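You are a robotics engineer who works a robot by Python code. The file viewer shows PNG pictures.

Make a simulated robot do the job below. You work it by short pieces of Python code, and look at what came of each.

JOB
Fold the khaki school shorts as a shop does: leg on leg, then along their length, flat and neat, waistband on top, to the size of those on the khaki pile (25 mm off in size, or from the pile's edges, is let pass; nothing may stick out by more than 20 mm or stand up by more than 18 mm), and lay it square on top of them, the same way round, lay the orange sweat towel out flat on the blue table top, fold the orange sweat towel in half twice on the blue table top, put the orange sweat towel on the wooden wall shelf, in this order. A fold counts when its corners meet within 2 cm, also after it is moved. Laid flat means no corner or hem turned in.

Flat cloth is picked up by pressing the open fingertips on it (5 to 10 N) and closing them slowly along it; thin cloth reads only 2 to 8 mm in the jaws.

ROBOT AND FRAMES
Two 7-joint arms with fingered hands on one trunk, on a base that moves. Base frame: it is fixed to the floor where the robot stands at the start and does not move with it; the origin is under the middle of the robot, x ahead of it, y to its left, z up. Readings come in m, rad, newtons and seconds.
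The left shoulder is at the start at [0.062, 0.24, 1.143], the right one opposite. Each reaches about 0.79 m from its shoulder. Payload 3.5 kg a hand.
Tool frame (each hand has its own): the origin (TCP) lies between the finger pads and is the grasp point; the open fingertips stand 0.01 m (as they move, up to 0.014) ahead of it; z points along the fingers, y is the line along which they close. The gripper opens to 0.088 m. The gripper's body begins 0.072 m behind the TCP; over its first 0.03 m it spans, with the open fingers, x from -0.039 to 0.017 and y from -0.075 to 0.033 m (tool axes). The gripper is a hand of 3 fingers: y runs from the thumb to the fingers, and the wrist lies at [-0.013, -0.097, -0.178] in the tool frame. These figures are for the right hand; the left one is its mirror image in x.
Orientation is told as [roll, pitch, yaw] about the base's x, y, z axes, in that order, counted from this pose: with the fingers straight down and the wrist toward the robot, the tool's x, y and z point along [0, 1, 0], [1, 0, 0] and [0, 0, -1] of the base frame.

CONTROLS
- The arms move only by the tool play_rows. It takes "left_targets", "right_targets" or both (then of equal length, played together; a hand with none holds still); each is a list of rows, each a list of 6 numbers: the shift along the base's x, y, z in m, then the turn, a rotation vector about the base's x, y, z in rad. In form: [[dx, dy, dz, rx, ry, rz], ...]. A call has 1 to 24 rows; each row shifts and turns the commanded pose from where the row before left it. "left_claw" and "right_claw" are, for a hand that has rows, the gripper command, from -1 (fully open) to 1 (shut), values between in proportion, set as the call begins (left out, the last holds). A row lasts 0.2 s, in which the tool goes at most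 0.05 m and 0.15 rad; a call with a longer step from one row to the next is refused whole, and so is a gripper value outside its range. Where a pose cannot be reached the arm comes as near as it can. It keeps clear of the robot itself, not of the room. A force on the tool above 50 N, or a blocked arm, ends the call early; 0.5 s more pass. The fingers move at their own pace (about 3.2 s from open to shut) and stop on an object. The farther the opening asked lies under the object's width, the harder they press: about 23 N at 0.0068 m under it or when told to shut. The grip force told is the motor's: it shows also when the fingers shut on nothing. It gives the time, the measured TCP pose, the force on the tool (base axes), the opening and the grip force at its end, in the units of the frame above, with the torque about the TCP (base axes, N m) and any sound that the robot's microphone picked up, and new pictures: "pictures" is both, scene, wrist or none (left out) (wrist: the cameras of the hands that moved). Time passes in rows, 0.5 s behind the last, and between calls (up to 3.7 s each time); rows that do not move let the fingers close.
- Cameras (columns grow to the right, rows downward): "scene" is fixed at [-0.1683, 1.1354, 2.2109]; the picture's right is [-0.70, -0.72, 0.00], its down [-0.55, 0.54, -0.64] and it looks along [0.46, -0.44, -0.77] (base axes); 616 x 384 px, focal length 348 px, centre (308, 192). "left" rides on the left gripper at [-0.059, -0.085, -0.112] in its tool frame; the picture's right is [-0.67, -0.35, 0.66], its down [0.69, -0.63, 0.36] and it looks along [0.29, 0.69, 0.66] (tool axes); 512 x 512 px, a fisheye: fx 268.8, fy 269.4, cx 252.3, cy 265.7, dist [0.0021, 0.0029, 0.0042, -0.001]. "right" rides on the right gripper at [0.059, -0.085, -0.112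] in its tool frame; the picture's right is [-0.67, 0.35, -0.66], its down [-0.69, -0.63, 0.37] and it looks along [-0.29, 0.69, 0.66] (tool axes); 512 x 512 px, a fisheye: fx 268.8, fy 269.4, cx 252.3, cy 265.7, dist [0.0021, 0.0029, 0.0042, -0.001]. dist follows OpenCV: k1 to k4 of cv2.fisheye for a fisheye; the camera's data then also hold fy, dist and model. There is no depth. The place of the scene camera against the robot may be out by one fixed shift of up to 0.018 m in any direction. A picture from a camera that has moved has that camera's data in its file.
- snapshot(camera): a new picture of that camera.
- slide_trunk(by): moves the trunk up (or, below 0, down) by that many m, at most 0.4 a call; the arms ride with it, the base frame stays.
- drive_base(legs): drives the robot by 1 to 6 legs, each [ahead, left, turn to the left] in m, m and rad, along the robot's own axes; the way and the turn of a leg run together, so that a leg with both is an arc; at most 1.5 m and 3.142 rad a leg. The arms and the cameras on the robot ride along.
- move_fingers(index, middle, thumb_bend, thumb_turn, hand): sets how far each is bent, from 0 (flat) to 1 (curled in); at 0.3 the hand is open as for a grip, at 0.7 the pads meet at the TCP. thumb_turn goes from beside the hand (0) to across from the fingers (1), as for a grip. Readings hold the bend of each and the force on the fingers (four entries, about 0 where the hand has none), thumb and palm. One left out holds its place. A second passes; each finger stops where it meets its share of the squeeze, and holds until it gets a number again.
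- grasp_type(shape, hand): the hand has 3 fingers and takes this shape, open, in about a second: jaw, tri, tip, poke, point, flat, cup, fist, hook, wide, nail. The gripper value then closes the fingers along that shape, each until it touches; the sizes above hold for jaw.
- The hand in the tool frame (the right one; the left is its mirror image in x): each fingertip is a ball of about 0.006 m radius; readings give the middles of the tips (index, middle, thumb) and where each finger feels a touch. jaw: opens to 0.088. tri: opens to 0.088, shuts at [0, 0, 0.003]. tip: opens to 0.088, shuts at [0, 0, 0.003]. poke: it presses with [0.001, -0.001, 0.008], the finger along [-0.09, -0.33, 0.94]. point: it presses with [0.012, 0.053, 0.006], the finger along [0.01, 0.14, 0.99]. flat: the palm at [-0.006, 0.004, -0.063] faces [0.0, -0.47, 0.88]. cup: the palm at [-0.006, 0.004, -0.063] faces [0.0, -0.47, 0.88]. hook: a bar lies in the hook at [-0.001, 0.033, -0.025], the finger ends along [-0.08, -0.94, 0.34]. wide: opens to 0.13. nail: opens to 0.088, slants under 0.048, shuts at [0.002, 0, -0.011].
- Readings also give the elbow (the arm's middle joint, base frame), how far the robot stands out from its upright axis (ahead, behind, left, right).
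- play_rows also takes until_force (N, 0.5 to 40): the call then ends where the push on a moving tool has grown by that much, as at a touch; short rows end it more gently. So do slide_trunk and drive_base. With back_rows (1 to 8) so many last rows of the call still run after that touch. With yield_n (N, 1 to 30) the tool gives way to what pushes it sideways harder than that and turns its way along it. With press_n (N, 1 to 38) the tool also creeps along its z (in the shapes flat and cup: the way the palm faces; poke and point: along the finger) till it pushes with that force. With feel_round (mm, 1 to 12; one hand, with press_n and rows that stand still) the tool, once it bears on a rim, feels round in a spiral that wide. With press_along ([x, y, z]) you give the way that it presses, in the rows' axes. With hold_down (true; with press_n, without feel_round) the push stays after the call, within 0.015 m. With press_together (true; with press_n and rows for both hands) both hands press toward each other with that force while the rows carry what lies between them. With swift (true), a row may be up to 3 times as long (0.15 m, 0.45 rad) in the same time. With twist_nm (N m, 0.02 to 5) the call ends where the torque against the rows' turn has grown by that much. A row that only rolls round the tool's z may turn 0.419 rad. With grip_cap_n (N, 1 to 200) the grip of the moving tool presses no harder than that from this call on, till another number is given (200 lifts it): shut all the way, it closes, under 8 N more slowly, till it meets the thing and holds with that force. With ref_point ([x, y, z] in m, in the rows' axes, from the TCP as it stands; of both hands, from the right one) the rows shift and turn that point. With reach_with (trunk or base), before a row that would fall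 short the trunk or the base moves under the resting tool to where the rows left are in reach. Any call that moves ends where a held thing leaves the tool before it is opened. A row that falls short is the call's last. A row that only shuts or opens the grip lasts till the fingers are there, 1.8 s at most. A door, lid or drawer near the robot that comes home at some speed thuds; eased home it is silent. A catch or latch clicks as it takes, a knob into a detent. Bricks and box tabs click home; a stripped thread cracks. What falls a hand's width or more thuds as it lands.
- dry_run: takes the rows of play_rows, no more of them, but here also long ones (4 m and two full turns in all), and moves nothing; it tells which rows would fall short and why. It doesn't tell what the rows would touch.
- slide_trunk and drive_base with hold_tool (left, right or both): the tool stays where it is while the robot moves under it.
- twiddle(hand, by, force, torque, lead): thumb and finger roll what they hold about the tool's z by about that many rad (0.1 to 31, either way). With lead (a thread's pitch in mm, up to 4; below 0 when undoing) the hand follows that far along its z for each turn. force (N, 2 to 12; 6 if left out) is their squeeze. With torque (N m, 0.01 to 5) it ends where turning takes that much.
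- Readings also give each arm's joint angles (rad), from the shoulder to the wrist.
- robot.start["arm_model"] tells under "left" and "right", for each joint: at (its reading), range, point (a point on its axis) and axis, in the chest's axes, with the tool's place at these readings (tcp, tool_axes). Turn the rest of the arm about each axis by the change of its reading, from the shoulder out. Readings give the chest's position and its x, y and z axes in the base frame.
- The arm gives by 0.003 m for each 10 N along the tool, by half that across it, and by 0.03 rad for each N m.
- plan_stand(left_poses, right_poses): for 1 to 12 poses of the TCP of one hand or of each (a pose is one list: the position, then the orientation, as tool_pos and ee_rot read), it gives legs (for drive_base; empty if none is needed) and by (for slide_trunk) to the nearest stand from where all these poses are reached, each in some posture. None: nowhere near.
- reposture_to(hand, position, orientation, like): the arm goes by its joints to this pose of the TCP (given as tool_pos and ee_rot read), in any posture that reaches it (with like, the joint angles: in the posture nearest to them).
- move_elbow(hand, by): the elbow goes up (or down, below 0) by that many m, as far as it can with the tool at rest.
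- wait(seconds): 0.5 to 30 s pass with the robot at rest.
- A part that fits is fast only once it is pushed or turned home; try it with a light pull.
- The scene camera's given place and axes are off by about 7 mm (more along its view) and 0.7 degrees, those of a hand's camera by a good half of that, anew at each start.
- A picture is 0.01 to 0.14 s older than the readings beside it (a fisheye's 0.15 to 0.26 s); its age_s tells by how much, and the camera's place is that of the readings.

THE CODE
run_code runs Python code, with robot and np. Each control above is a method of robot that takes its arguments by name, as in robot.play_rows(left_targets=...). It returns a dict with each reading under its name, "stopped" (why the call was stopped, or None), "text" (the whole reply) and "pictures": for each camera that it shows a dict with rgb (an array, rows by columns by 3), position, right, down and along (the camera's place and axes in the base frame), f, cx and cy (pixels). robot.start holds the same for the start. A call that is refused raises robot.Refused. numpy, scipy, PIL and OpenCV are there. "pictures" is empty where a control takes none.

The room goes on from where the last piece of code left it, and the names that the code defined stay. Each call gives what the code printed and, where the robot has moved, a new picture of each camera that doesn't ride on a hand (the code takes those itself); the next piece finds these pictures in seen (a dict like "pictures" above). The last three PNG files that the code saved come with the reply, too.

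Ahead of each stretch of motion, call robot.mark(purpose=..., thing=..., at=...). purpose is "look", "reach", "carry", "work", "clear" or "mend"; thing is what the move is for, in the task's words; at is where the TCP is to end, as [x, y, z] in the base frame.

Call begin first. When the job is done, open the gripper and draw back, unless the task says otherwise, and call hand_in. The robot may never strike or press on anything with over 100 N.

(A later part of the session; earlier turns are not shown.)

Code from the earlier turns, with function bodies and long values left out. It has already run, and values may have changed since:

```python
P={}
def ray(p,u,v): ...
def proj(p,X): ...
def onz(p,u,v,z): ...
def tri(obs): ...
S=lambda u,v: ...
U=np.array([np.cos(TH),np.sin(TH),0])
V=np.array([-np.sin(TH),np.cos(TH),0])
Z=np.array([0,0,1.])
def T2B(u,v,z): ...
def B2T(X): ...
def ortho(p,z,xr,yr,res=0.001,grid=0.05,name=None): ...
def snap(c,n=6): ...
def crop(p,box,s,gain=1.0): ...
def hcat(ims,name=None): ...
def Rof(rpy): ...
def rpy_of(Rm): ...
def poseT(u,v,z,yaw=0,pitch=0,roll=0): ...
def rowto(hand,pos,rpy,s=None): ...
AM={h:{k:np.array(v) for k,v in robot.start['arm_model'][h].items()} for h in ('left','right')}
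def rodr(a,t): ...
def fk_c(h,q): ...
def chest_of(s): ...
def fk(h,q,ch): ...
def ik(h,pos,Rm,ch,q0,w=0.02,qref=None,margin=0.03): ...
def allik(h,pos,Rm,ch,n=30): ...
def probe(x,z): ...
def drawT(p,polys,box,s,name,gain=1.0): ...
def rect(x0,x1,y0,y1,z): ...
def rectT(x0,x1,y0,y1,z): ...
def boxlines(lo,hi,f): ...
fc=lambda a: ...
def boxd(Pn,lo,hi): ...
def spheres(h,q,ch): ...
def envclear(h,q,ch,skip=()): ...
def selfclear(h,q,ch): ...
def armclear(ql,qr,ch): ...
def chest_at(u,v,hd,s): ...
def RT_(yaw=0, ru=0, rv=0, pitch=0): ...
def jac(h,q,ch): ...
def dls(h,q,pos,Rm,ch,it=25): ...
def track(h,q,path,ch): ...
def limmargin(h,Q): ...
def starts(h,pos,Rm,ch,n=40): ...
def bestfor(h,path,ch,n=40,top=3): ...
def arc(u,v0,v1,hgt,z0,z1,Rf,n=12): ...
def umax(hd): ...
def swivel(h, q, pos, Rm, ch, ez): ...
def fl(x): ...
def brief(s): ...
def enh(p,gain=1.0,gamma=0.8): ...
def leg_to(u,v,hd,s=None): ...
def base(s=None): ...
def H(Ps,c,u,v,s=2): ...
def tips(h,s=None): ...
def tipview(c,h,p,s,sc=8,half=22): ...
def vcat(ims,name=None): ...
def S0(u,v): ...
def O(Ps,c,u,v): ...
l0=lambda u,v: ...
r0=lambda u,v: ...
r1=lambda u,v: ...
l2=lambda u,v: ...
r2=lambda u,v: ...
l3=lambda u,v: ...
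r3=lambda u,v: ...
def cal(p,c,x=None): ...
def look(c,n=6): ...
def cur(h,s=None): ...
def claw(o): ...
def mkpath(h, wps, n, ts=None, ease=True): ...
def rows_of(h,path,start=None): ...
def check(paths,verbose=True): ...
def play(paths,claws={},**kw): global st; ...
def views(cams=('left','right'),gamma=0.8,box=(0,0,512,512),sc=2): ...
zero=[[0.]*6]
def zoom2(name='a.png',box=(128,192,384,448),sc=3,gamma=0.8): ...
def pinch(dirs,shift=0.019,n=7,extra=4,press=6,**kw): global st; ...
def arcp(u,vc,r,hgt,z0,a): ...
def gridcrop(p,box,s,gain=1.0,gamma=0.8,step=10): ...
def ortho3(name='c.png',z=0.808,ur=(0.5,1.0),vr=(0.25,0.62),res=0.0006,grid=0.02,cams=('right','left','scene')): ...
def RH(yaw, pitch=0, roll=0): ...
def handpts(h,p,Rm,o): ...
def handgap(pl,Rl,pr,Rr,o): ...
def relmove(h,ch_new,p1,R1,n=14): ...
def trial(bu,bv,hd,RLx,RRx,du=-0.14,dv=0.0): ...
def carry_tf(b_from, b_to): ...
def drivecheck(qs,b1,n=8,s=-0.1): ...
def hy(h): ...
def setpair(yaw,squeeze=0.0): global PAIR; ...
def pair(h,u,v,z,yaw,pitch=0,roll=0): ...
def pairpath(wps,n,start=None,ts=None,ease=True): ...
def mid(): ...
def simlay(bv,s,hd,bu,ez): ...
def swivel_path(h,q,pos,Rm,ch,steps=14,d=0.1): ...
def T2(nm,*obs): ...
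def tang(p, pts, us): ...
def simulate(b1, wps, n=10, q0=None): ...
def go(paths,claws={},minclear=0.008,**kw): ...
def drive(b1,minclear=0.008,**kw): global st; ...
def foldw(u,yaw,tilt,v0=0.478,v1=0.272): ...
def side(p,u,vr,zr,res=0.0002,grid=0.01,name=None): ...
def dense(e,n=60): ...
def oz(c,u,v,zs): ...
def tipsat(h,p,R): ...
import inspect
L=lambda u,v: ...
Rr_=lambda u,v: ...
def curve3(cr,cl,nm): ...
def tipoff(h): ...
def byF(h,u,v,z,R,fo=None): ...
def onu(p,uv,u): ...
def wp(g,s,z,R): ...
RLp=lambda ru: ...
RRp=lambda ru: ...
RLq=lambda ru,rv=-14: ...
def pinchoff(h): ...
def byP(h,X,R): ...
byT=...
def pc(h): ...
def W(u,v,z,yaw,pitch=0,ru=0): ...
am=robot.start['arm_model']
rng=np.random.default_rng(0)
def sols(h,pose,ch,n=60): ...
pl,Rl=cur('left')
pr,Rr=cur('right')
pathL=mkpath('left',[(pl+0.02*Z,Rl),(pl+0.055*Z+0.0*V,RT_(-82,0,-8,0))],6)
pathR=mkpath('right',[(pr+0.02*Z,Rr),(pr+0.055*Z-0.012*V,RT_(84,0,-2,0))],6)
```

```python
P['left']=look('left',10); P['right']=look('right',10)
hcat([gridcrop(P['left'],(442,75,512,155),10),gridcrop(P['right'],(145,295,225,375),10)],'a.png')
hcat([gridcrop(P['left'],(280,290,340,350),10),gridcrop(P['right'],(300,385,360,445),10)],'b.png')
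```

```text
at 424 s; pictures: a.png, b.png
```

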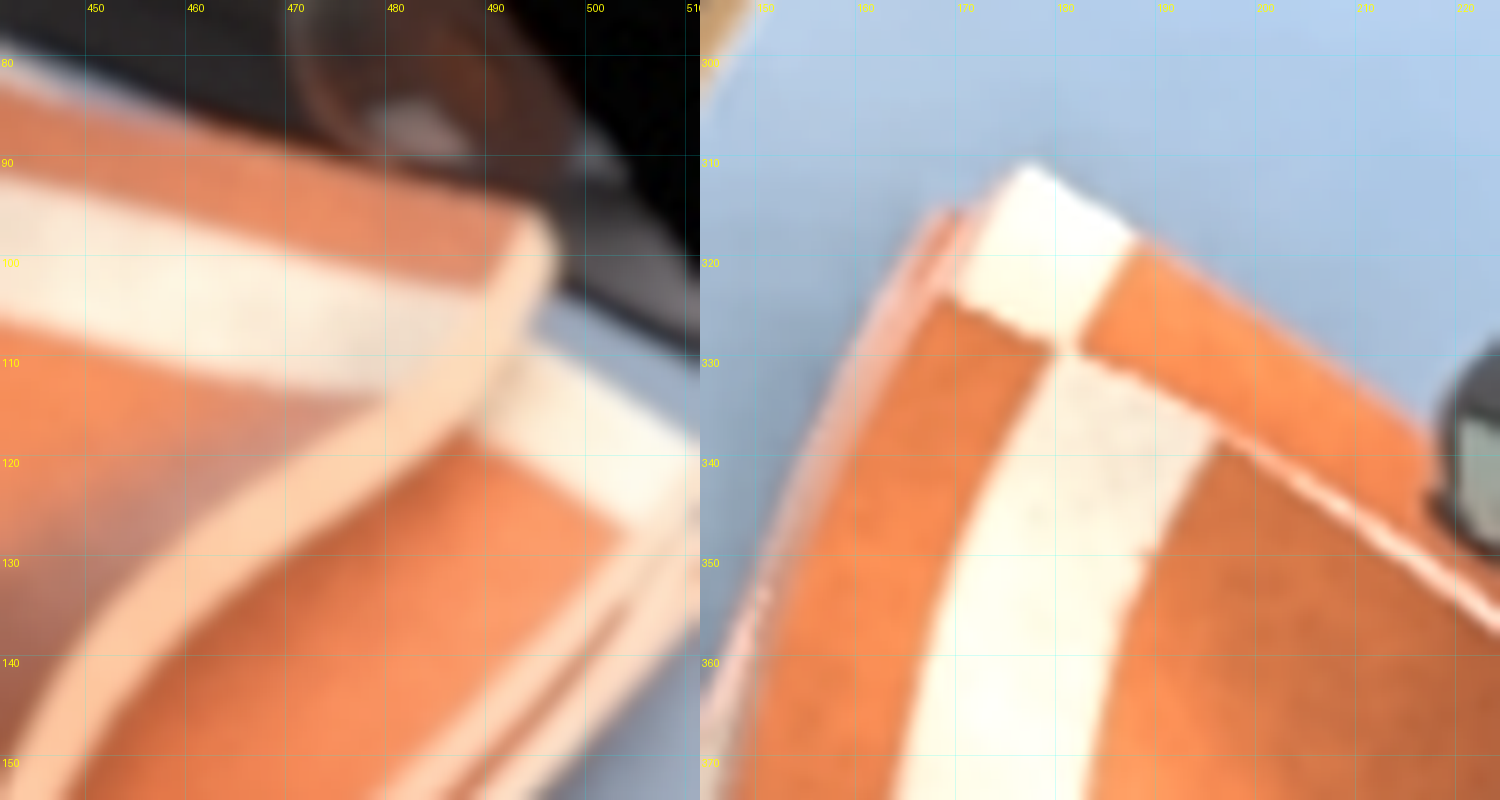

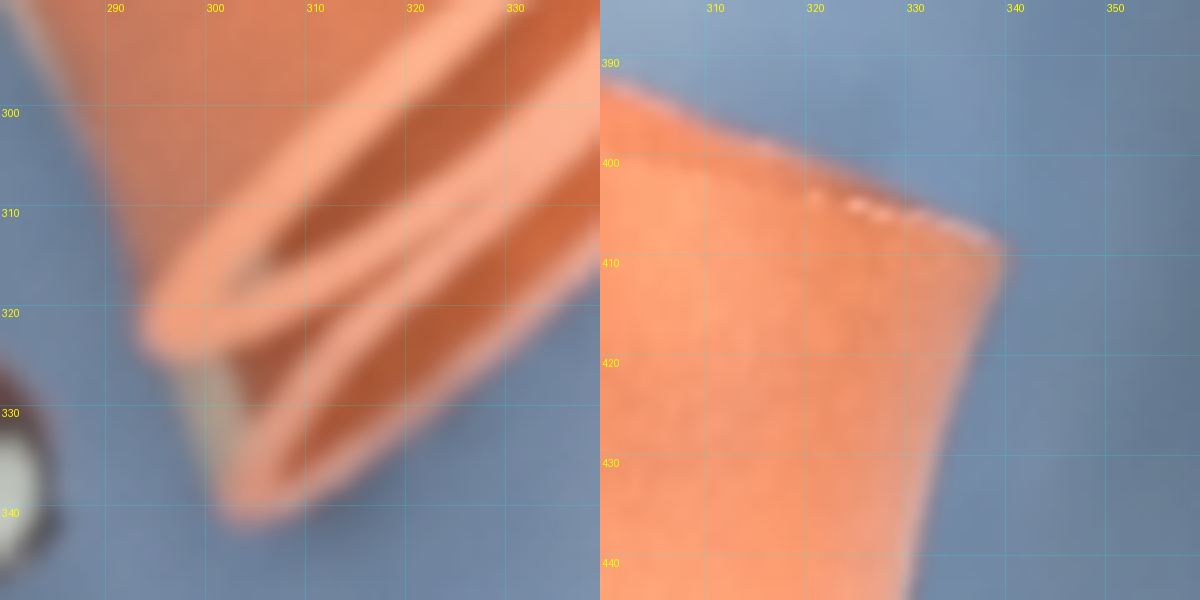

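```python
T2('L4 corner',L(494.5,96),Rr_(168,323.5)); T2('L4 stripe a',L(489.5,104),Rr_(180,329.5)); T2('L3 stripe',L(504,128),Rr_(188.5,318))
oz('right',177.5,310.5,[0.814,0.816]); oz('right',168,315.5,[0.803]); oz('right',174,314,[0.809])
T2('far top',L(294.5,323),Rr_(339.5,409)); oz('left',303,340,[0.804,0.808])
```

```text
L4 corner [0.505 0.596 0.828] [0.0001 0.0001]
L4 stripe a [0.514 0.597 0.828] [0. 0.]
L3 stripe [0.519 0.612 0.819] [0.0003 0.0003]
right (177.5, 310.5) [(np.float64(0.5109), np.float64(0.6145), np.float64(0.814)), (np.float64(0.5103), np.float64(0.6135), np.float64(0.816))]
right (168, 315.5) [(np.float64(0.5098), np.float64(0.6118), np.float64(0.803))]
right (174, 314) [(np.float64(0.5115), np.float64(0.6129), np.float64(0.809))]
far top [0.721 0.617 0.826] [0.0012 0.0012]
left (303, 340) [(np.float64(0.7348), np.float64(0.6205), np.float64(0.804)), (np.float64(0.7323), np.float64(0.6224), np.float64(0.808))]
at 424 s; pictures: none, as the robot has not moved
```

```python
Rn=RT_(90,4,-2,0); Rf=RT_(-88,0,-3,0)
wr=[byT('right',T2B(0.522,0.578,0.852),RT_(88,2,-2,0),0.022),byT('right',T2B(0.521,0.5755,0.8235),Rn,0.022)]
wl=[(T2B(0.702,0.572,0.868),RT_(-86,0,-5,0)),(T2B(0.700,0.560,0.848),Rf),(T2B(0.700,0.560,0.8225),Rf)]
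robot.mark(purpose='mend',thing='orange sweat towel: outer top corner has crept back',at=fl(wr[-1][0]))
pathL=mkpath('left',wl,16,ts=[0.5,0.72,1]); pathR=mkpath('right',wr,16,ts=[0.5,1])
go({'left':pathL,'right':pathR},claws={'left':0.084,'right':0.022})
for h in ('left','right'): print(np.round([B2T(t) for t in tips(h)],4))
views()
```

```text
left ikerr 0.0002 (0.049, 'wrist-shelf') (0.211, 'upper-trunk') lim 0.57 maxstep 0.010 0.018 qend [ 1.21  0.98 -0.66  1.43  2.23 -1.61 -0.51] elbow [0.448 0.787 0.955]
right ikerr 0.0001 (0.077, 'hand-table') (0.11, 'upper-trunk') lim 0.57 maxstep 0.004 0.012 qend [ 1.67  0.19 -1.19  1.51  1.57 -1.11  0.36] elbow [0.513 0.197 0.979]
arms (0.078, 'Lcam-Rhand')
dry: ['every row is in reach']
t 427.4 stopped None
left T [0.7006 0.5598 0.8236] rot [0.057, -0.007, -1.232] F [-1.1, 0.2, 4.3] open 0.0806 grip 0.0 ff [0.0, 0.1, 0.0, 0.0, 0.0, 0.0] q [1.208, 0.983, -0.654, 1.436, 2.231, -1.607, -0.508] (0.072, 'wrist-shelf')
right T [0.5212 0.5929 0.828 ] rot [-0.033, -0.066, 1.871] F [0.7, 1.2, 0.0] open 0.0226 grip 0.2 ff [0.0, 0.1, 0.1, 0.0, 0.0, 0.1] q [1.679, 0.197, -1.19, 1.517, 1.571, -1.117, 0.375] (0.08, 'hand-table')
  >> left joints allow a turn about the tool's z of: [1.047, -2.094]
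  >> right joints allow a turn about the tool's z of: [1.396, -1.047]
[[0.6968 0.5113 0.8205]
 [0.7106 0.5119 0.822 ]
 [0.6982 0.6088 0.8211]]
[[0.5164 0.6096 0.8262]
 [0.5306 0.6101 0.8267]
 [0.5207 0.575  0.8253]]
at 427 s; pictures: scene, a.png, b.png
```

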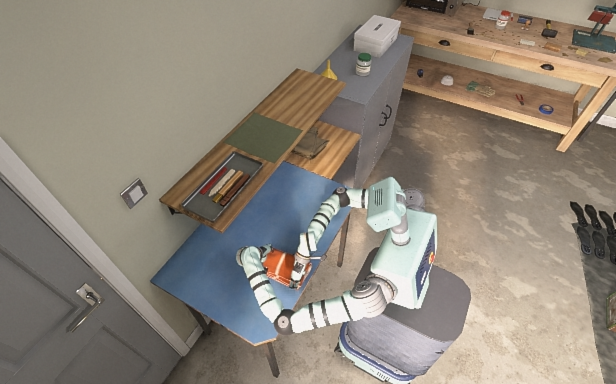

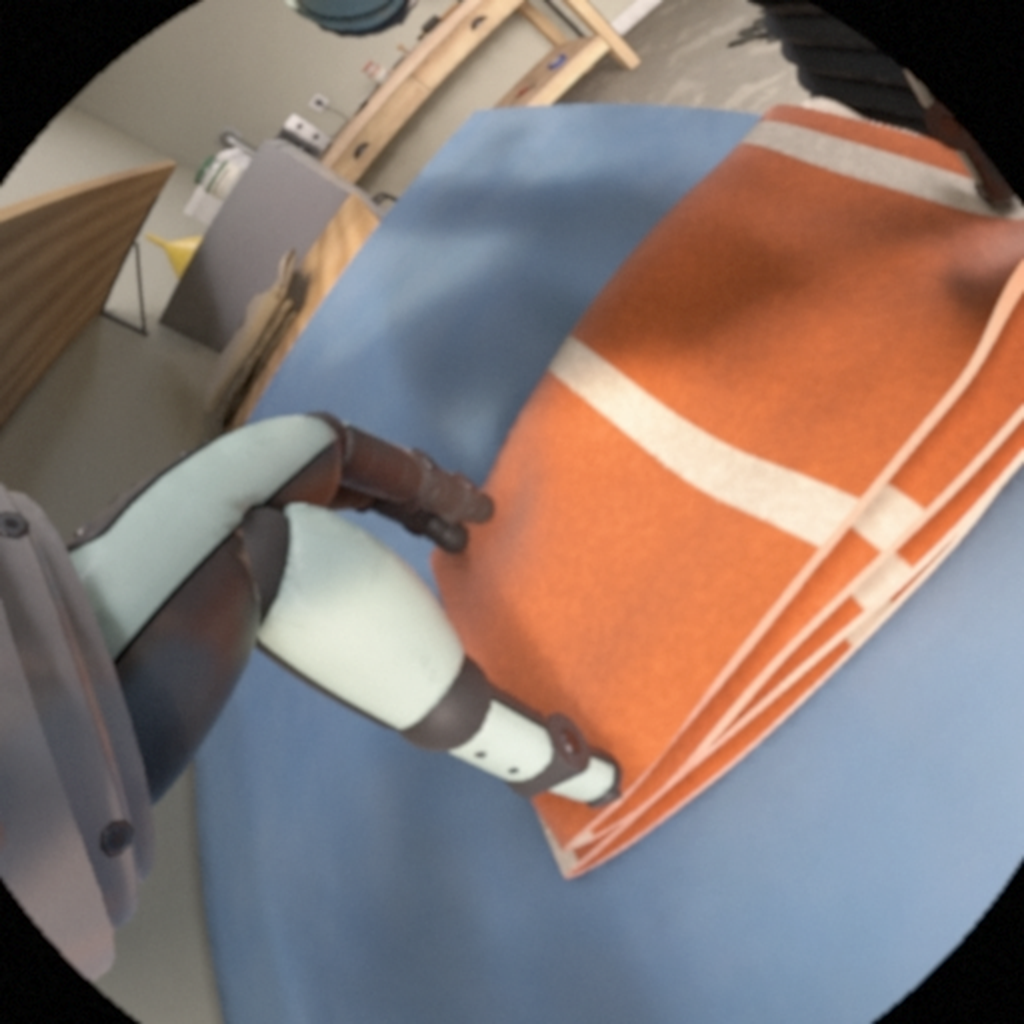

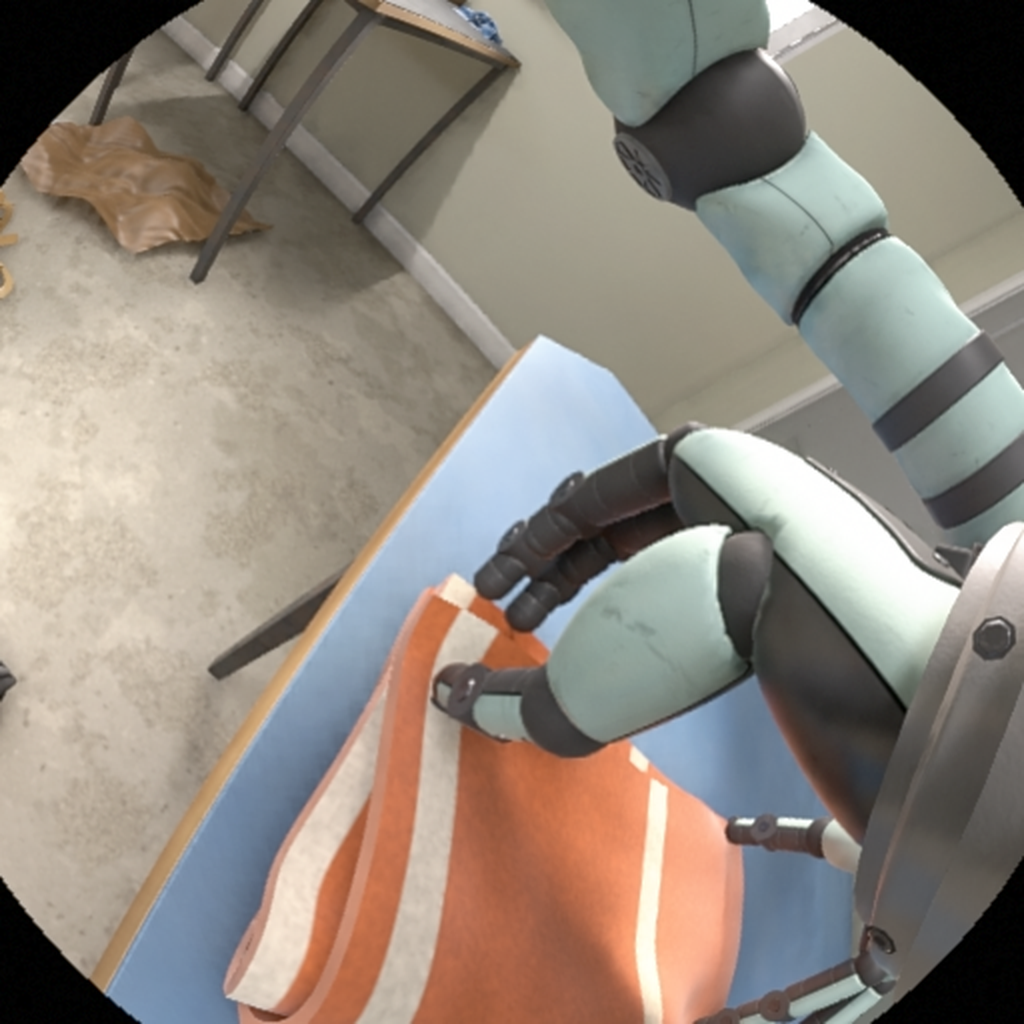

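```python
oz('right',219,298,[0.82,0.824,0.828])
fo22=tipoff('right')[0]
w=[byF('right',0.529,0.6095,0.8228,RT_(90,-13,-2,0),fo22)]
go({'right':mkpath('right',w,4)})
print(np.round([B2T(t) for t in tips('right')],4))
P['left']=look('left',10); P['right']=look('right',10)
gridcrop(P['right'],(190,255,310,375),8).save('a.png')
gridcrop(P['left'],(420,70,512,190),8).save('b.png')
```

```text
right (219, 298) [(np.float64(0.5071), np.float64(0.5977), np.float64(0.82)), (np.float64(0.5054), np.float64(0.5944), np.float64(0.824)), (np.float64(0.5036), np.float64(0.591), np.float64(0.828))]
right ikerr 0.0000 (0.076, 'hand-table') (0.097, 'upper-trunk') lim 0.45 maxstep 0.002 0.090 qend [ 1.86  0.05 -1.25  1.24  1.84 -1.38  0.38] elbow [0.5   0.254 1.023]
arms (0.054, 'Lcam-Rhand')
dry: ['every row is in reach']
t 428.6 stopped None
left T [0.7009 0.5597 0.8233] rot [0.057, -0.007, -1.232] F [-1.4, 0.4, 3.7] open 0.076 grip 0.0 ff [0.0, 0.0, 0.0, 0.1, 0.0, 0.1] q [1.208, 0.983, -0.654, 1.436, 2.231, -1.607, -0.506] (0.072, 'wrist-shelf')
right T [0.5265 0.5928 0.8293] rot [-0.035, 0.223, 1.871] F [0.5, 1.4, -0.7] open 0.0232 grip 0.1 ff [0.1, 0.1, 0.0, 0.0, 0.0, 0.0] q [1.862, 0.063, -1.248, 1.262, 1.841, -1.381, 0.386] (0.079, 'hand-table')
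  >> right joints allow a turn about the tool's z of: [0.698, -0.524]
[[0.5216 0.6084 0.8228]
 [0.5358 0.609  0.8232]
 [0.526  0.5749 0.8318]]
at 436 s; pictures: scene, a.png, b.png
```

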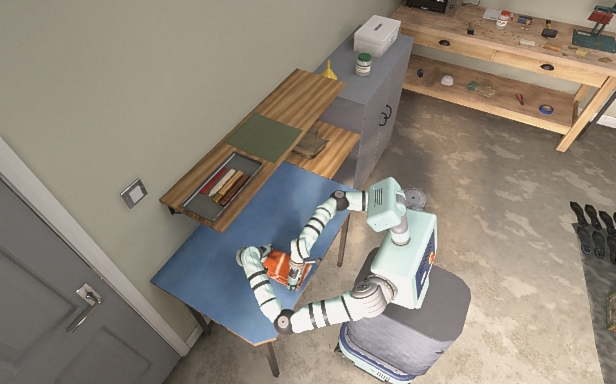

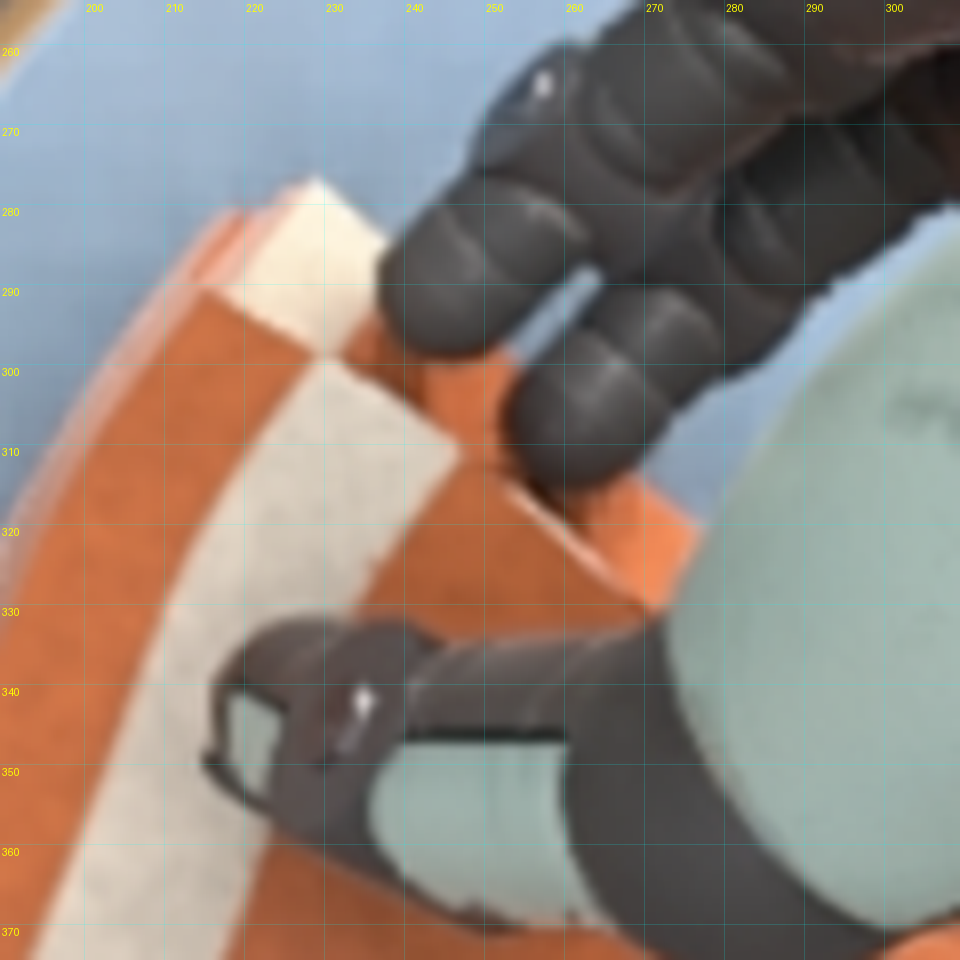

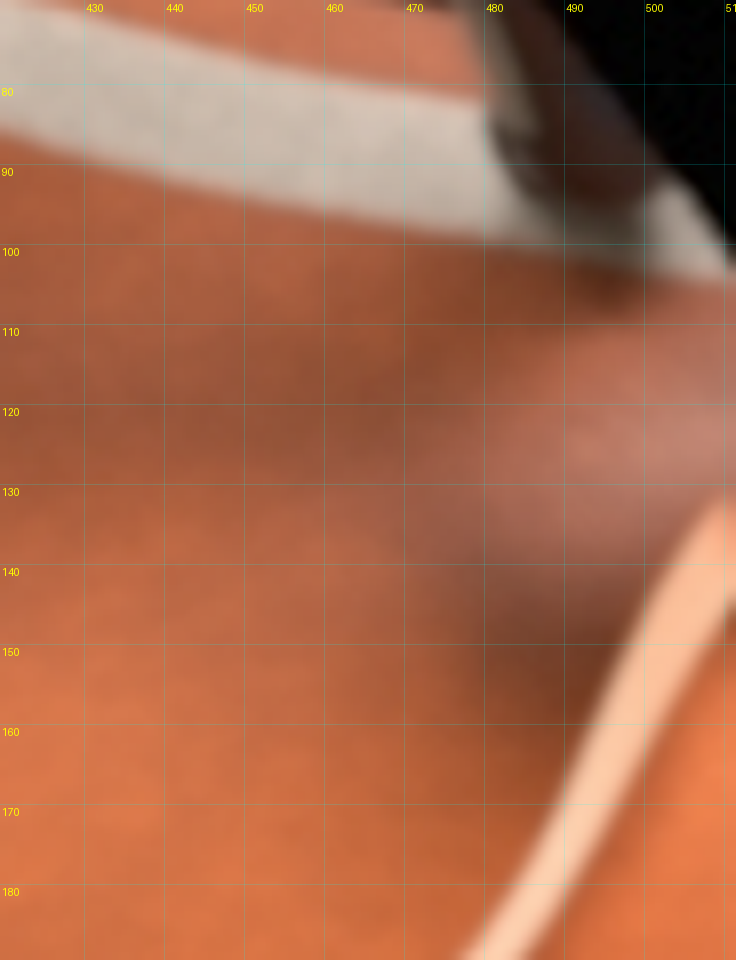

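```python
print(np.round(B2T(onu(P['right'],(229,299),0.514)),4),np.round(B2T(onu(P['right'],(247,311),0.526)),4),np.round(B2T(onu(P['right'],(214,290),0.505)),4))
oz('right',262,322,[0.826,0.83,0.834])
```

```text
[0.514  0.5953 0.8286] [0.526 0.597 0.83 ] [0.505  0.5939 0.8267]
right (262, 322) [(np.float64(0.5401), np.float64(0.6005), np.float64(0.826)), (np.float64(0.5377), np.float64(0.5985), np.float64(0.83)), (np.float64(0.5353), np.float64(0.5965), np.float64(0.834))]
at 436 s; pictures: none, as the robot has not moved
```

```python
st=robot.play_rows(right_targets=[fl(-0.003*V-0.0006*Z)+[0,0,0]]*2+[fl(-0.001*V+0.0006*Z)+[0,0,0]]*2+zero*4,right_claw=1.0,grip_cap_n=10); brief(st)
print(np.round([B2T(t) for t in tips('right')],4))
P['left']=look('left',10); P['right']=look('right',10)
gridcrop(P['right'],(190,255,310,375),8).save('a.png')
gridcrop(P['left'],(420,70,512,190),8).save('b.png')
```

```text
t 439.5 stopped None
left T [0.7003 0.5596 0.8237] rot [0.057, -0.009, -1.232] F [-0.5, 1.0, 4.4] open 0.0722 grip 0.0 ff [0.0, 0.1, 0.0, 0.0, 0.0, 0.1] q [1.208, 0.984, -0.654, 1.44, 2.231, -1.606, -0.504] (0.072, 'wrist-shelf')
right T [0.5268 0.5852 0.8288] rot [-0.035, 0.222, 1.871] F [0.4, 1.3, 0.0] open 0.0 grip 10.1 ff [0.0, 0.0, 0.0, 0.0, 0.0, 0.1] q [1.854, 0.089, -1.25, 1.302, 1.836, -1.379, 0.398] (0.079, 'hand-table')
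  >> left_mean force: [-0.51, 0.98, 4.48]
  >> right_mean force: [0.26, 1.47, -0.09]
  >> right joints allow a turn about the tool's z of: [0.698, -0.524]
[[0.5222 0.5892 0.824 ]
 [0.5367 0.5862 0.8241]
 [0.5282 0.5764 0.8259]]
at 447 s; pictures: scene, a.png, b.png
```

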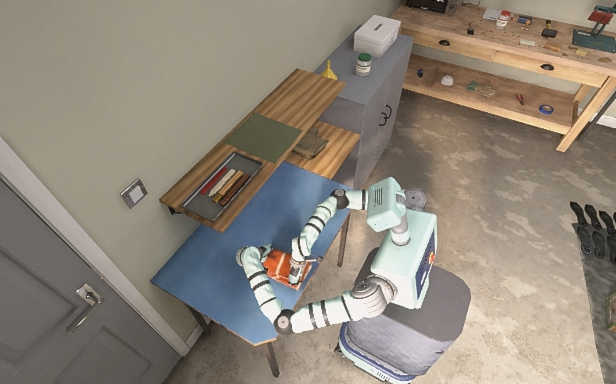

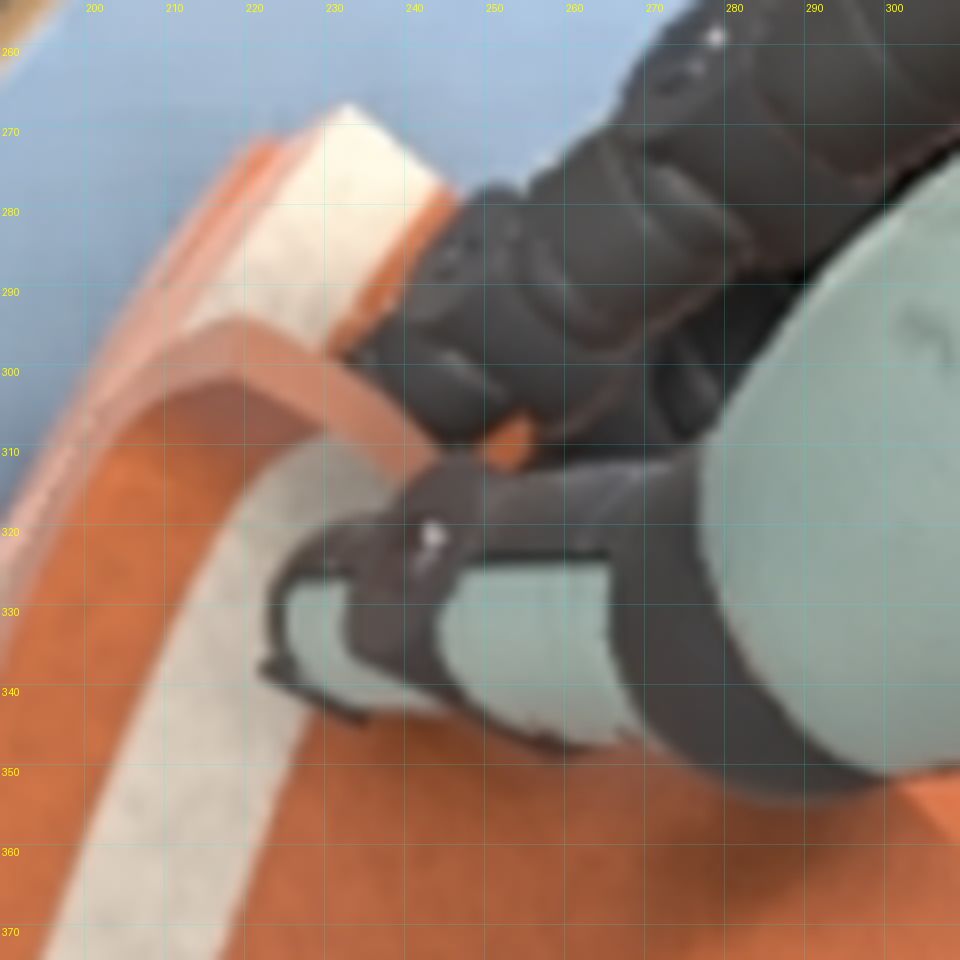

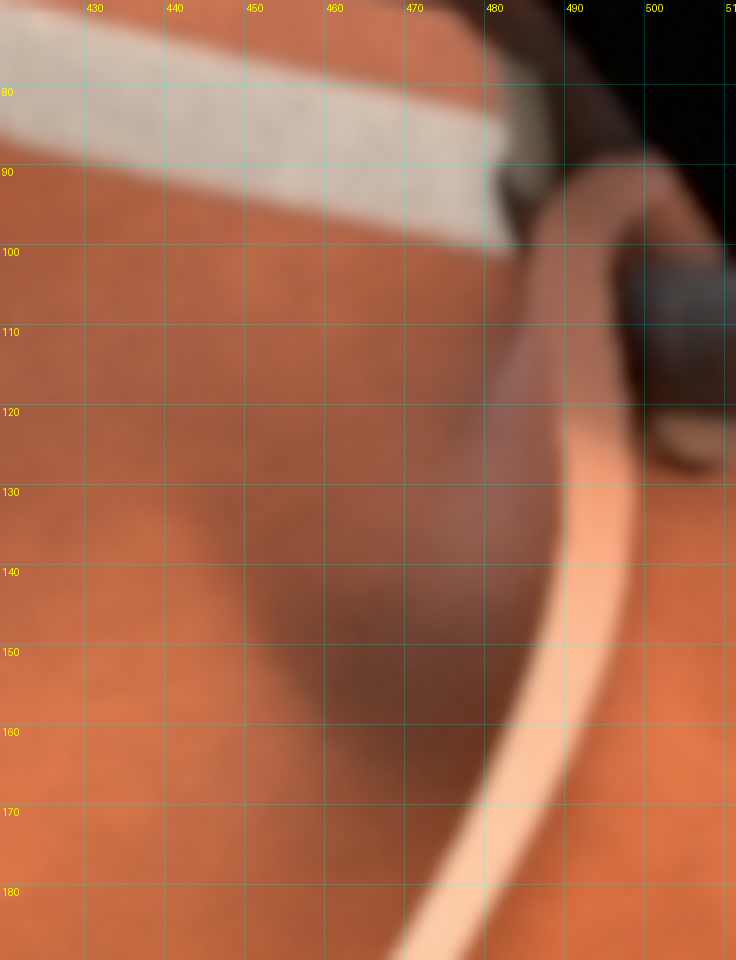

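```python
c0=pc('right'); oz('right',233,267.5,[0.816]); oz('right',223,272,[0.803])
w=[byP('right',c0+0.007*V+0.002*U+0.005*Z,RT_(90,-12,-2,0)),byP('right',c0+0.024*V+0.005*U+0.005*Z,RT_(90,-10,-2,0))]
robot.mark(purpose='work',thing='orange sweat towel: outer top corner onto the others',at=fl(w[-1][0]))
go({'right':mkpath('right',w,9)})
print(np.round(B2T(pc('right')),4))
P['right']=look('right',3)
crop(enh(P['right'],1,0.8),(0,0,512,512),2).save('a.png')
gridcrop(P['right'],(170,255,290,375),8).save('b.png')
```

```text
right (233, 267.5) [(np.float64(0.5096), np.float64(0.6097), np.float64(0.816))]
right (223, 272) [(np.float64(0.5103), np.float64(0.6096), np.float64(0.803))]
right ikerr 0.0001 (0.077, 'hand-table') (0.095, 'upper-trunk') lim 0.42 maxstep 0.004 0.007 qend [ 1.86  0.02 -1.22  1.19  1.82 -1.34  0.33] elbow [0.498 0.26  1.019]
arms (0.043, 'Lcam-Rhand')
dry: ['every row is in reach']
t 449.6 stopped None
left T [0.7004 0.5599 0.8238] rot [0.057, -0.009, -1.232] F [-0.1, 1.0, 4.5] open 0.0728 grip 0.1 ff [0.0, 0.0, 0.0, 0.0, 0.1, 0.0] q [1.208, 0.984, -0.654, 1.44, 2.231, -1.607, -0.504] (0.072, 'wrist-shelf')
right T [0.5319 0.6094 0.8341] rot [-0.037, 0.173, 1.862] F [1.0, 0.6, -0.8] open 0.0 grip 10.1 ff [0.0, 0.0, 0.0, 0.1, 0.0, 0.1] q [1.859, 0.031, -1.222, 1.208, 1.81, -1.339, 0.351] (0.084, 'hand-table')
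  >> right joints allow a turn about the tool's z of: [0.698, -0.349]
[0.5341 0.6063 0.8302]
at 451 s; pictures: scene, a.png, b.png
```

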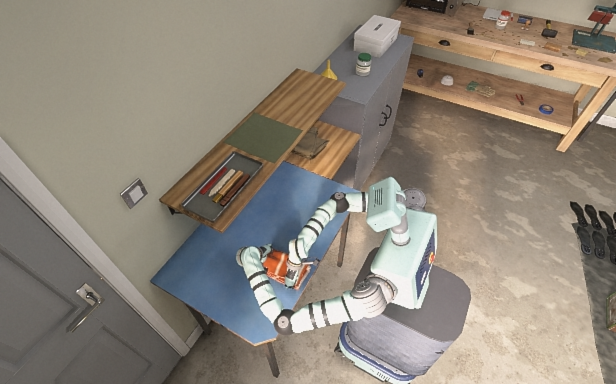

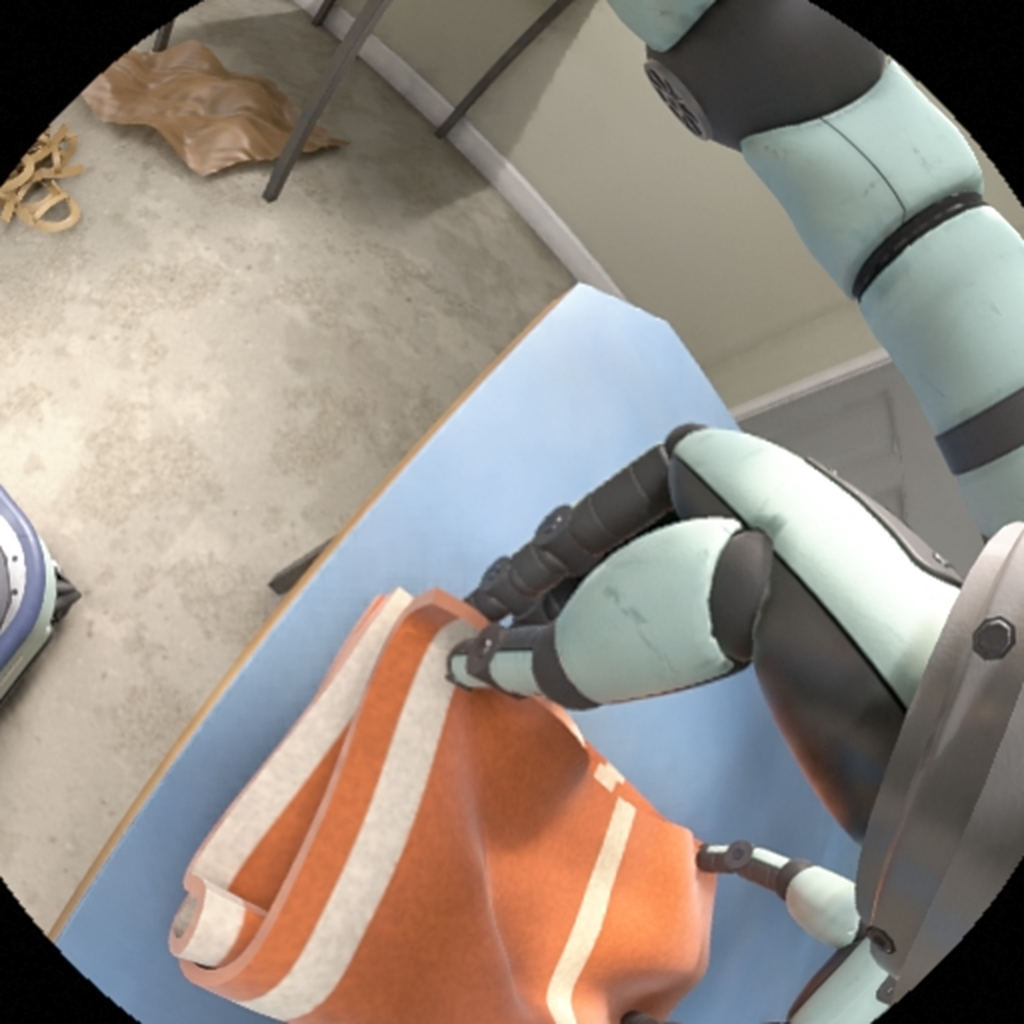

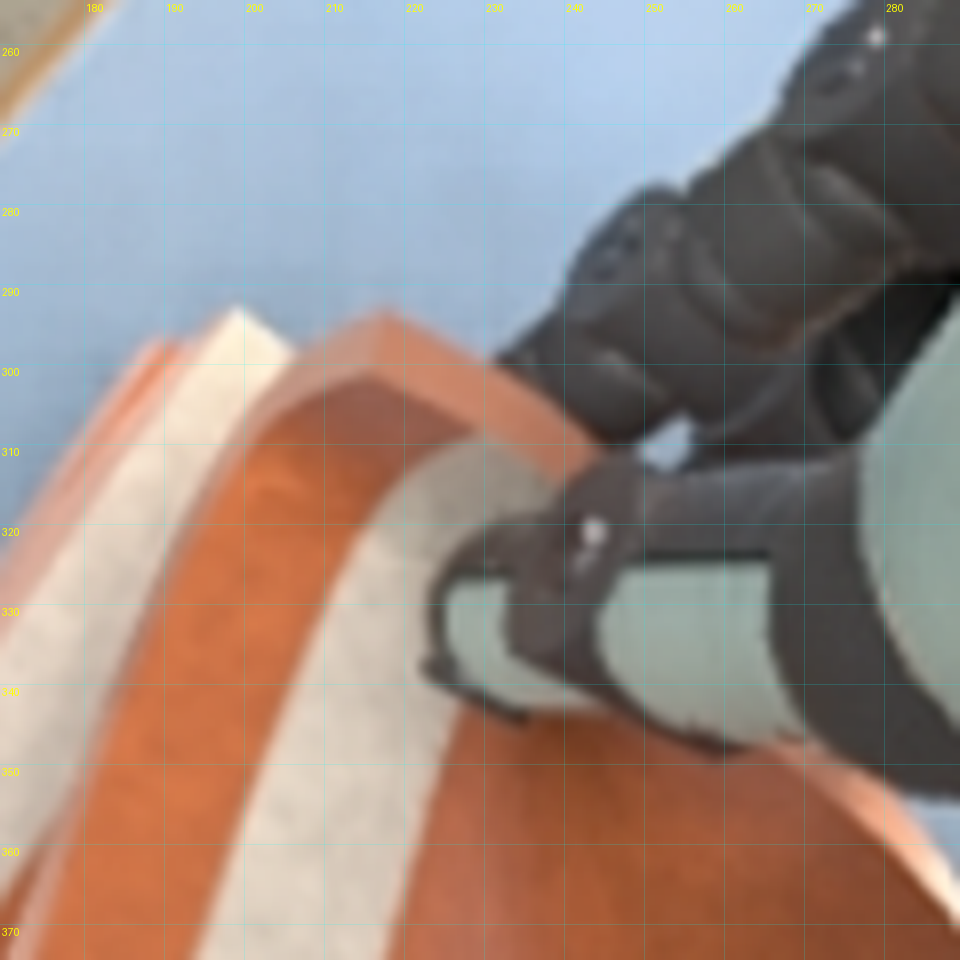

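```python
oz('right',199,293,[0.816]); oz('right',189,297,[0.803])
pr,Rr=cur('right'); pl,Rl=cur('left'); Rn=RT_(90,1,-2,0)
pathR=[(pr-0.001*Z-0.001*V,Rr),(pr-0.002*Z-0.002*V,Rr),(pr-0.002*Z-0.003*V,Rr),(pr-0.002*Z-0.003*V,Rr)]
pathR+=mkpath('right',[byT('right',T2B(0.528,0.598,0.8335),RT_(90,-5,-2,0),0.016),byT('right',T2B(0.522,0.604,0.830),Rn,0.016),byT('right',T2B(0.521,0.6055,0.8175),Rn,0.016)],9,ts=[0.35,0.62,1])
pathL=mkpath('left',[(pl+0.025*Z,Rl),(pl+0.05*Z+0.05*V,RT_(-84,-4,-8,0))],13,ts=[0.4,1])
go({'left':pathL,'right':pathR},claws={'right':0.016})
print(np.round([B2T(t) for t in tips('right')],4))
P['left']=look('left',5); P['right']=look('right',5)
crop(enh(P['left'],1,0.8),(0,0,512,512),2).save('a.png')
gridcrop(P['right'],(170,275,290,395),8).save('b.png')
gridcrop(P['left'],(420,40,512,170),7).save('c.png')
```

```text
right (199, 293) [(np.float64(0.5093), np.float64(0.61), np.float64(0.816))]
right (189, 297) [(np.float64(0.5094), np.float64(0.6092), np.float64(0.803))]
left ikerr 0.0003 (0.055, 'wrist-shelf') (0.211, 'upper-trunk') lim 0.53 maxstep 0.010 0.021 qend [ 1.15  1.13 -0.53  1.48  2.33 -1.59 -0.56] elbow [0.419 0.822 0.974]
right ikerr 0.0002 (0.07, 'hand-table') (0.096, 'upper-trunk') lim 0.43 maxstep 0.005 0.056 qend [ 1.73  0.08 -1.21  1.34  1.62 -1.13  0.32] elbow [0.504 0.234 0.987]
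arms (0.046, 'Lcam-Rhand')
dry: ['every row is in reach']
t 456.1 stopped None
left T [0.7004 0.6104 0.8727] rot [0.126, -0.079, -1.175] F [-1.2, -0.2, 2.4] open 0.0812 grip 0.0 ff [0.0, 0.0, 0.1, 0.0, 0.0, 0.0] q [1.154, 1.131, -0.532, 1.484, 2.332, -1.599, -0.55] (0.069, 'wrist-shelf')
right T [0.5207 0.6192 0.8219] rot [-0.037, -0.014, 1.878] F [0.1, -1.0, 3.7] open 0.0165 grip 0.1 ff [0.0, 0.1, 0.0, 0.0, 0.0, 0.0] q [1.747, 0.093, -1.222, 1.361, 1.628, -1.126, 0.335] (0.073, 'hand-table')
  >> left joints allow a turn about the tool's z of: [0.873, -1.92]
  >> right joints allow a turn about the tool's z of: [1.047, -0.698]
[[0.5155 0.6327 0.8192]
 [0.5296 0.6345 0.8194]
 [0.5214 0.604  0.8193]]
at 456 s; pictures: scene, a.png, b.png, c.png
```

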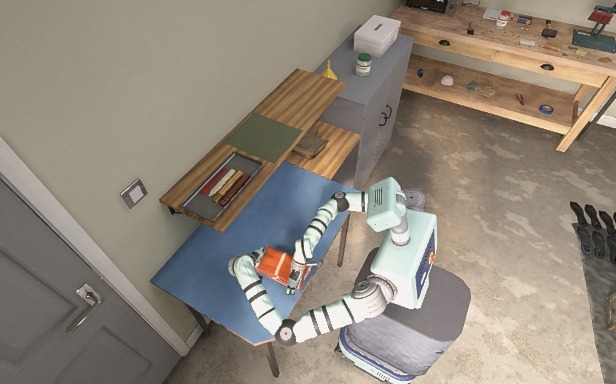

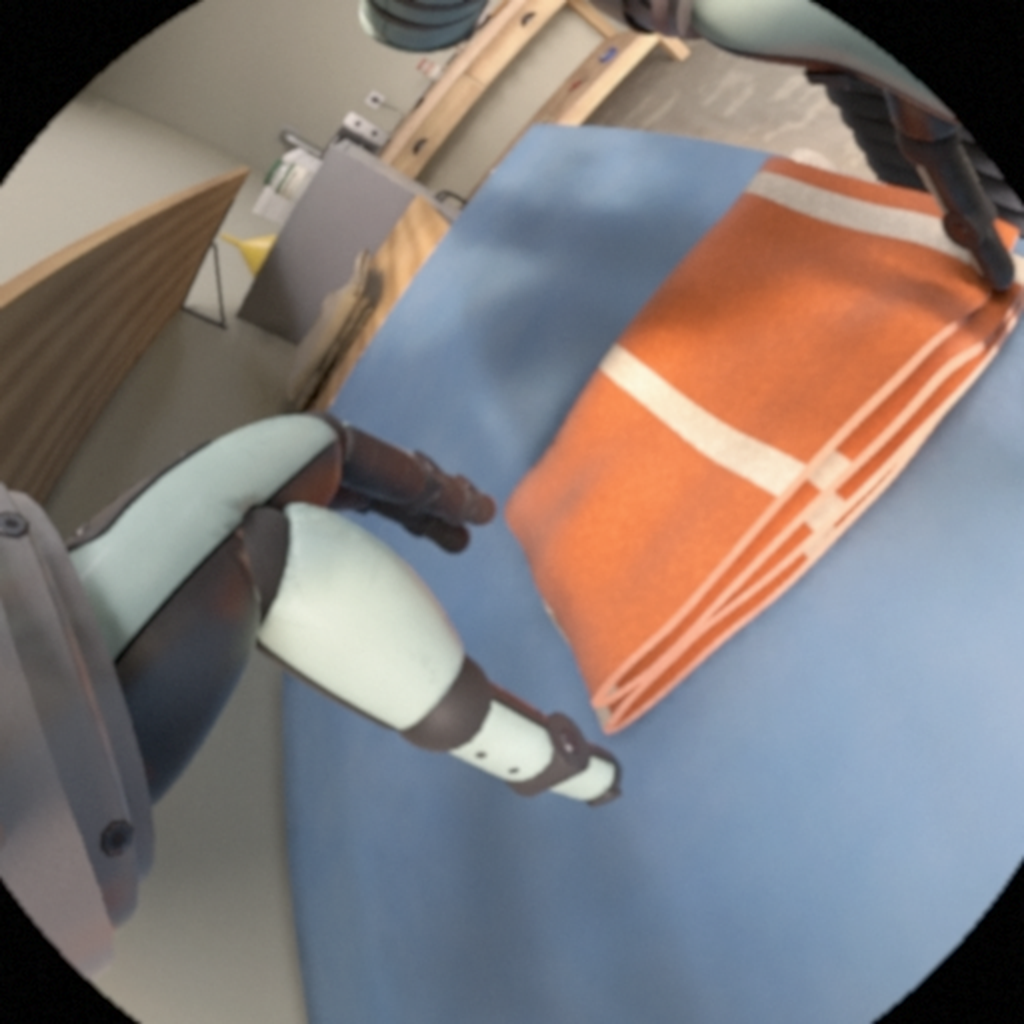

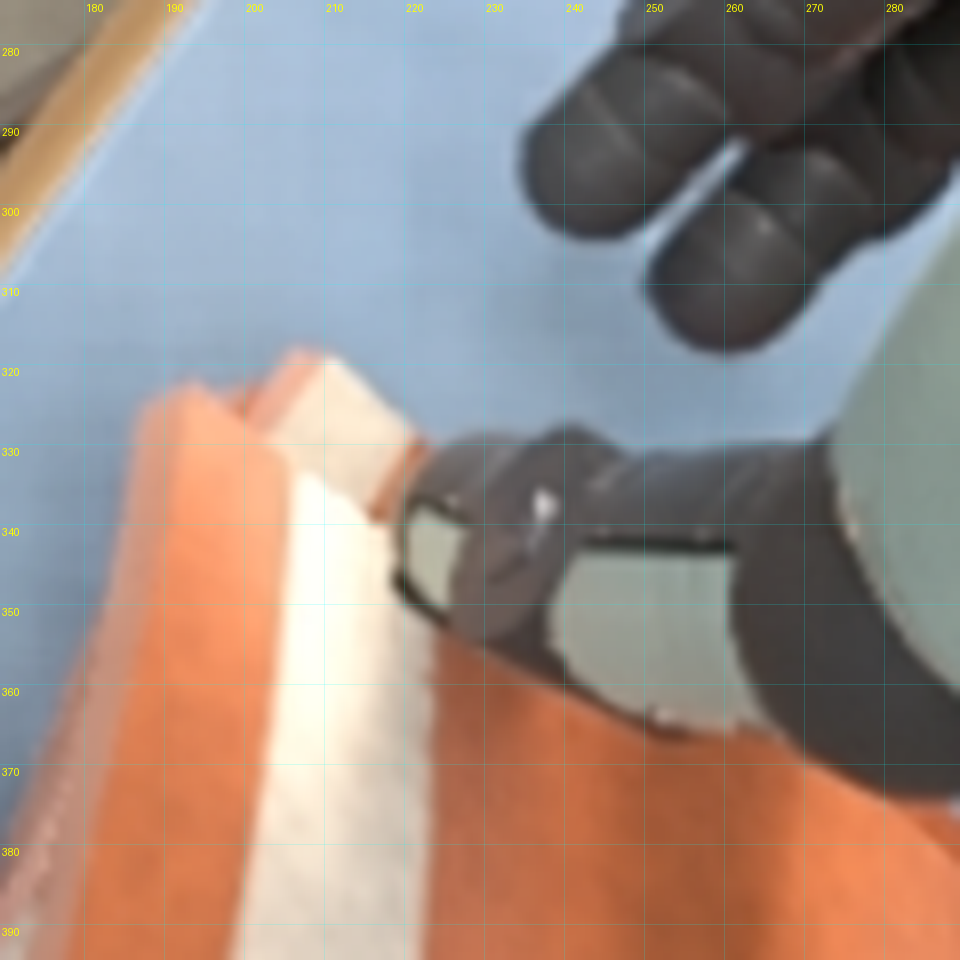

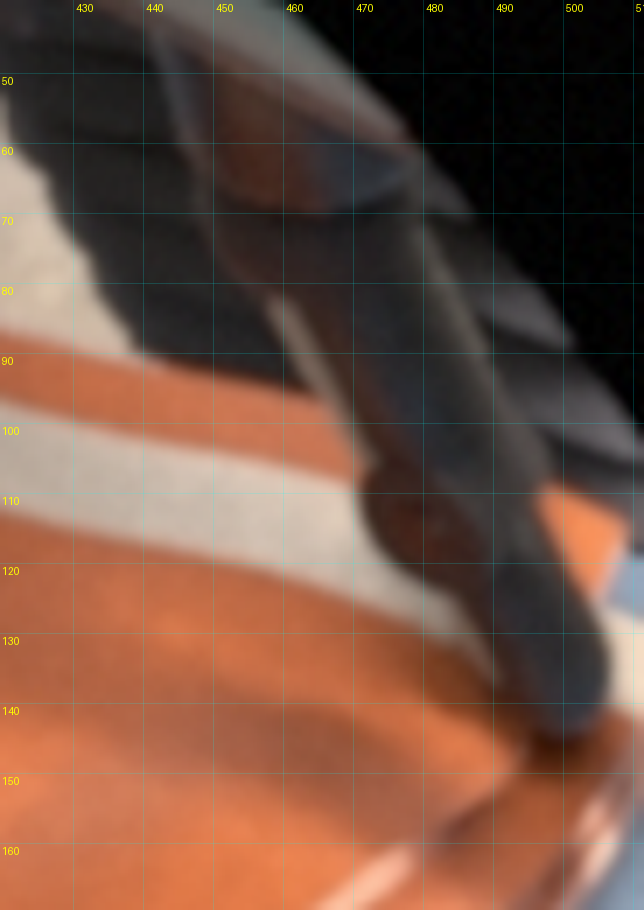

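```python
T2('L4 corner',L(508,115),Rr_(193.5,322.5)); oz('right',211,319,[0.814,0.816]); oz('right',206,318,[0.809]); oz('right',200,323,[0.803])
crop(enh(P['right'],1,0.8),(0,0,512,512),2).save('a.png')
```

```text
L4 corner [0.5   0.599 0.817] [0.0001 0.0001]
right (211, 319) [(np.float64(0.5085), np.float64(0.6093), np.float64(0.814)), (np.float64(0.5076), np.float64(0.6081), np.float64(0.816))]
right (206, 318) [(np.float64(0.5078), np.float64(0.6108), np.float64(0.809))]
right (200, 323) [(np.float64(0.5086), np.float64(0.6094), np.float64(0.803))]
at 456 s; pictures: a.png
```

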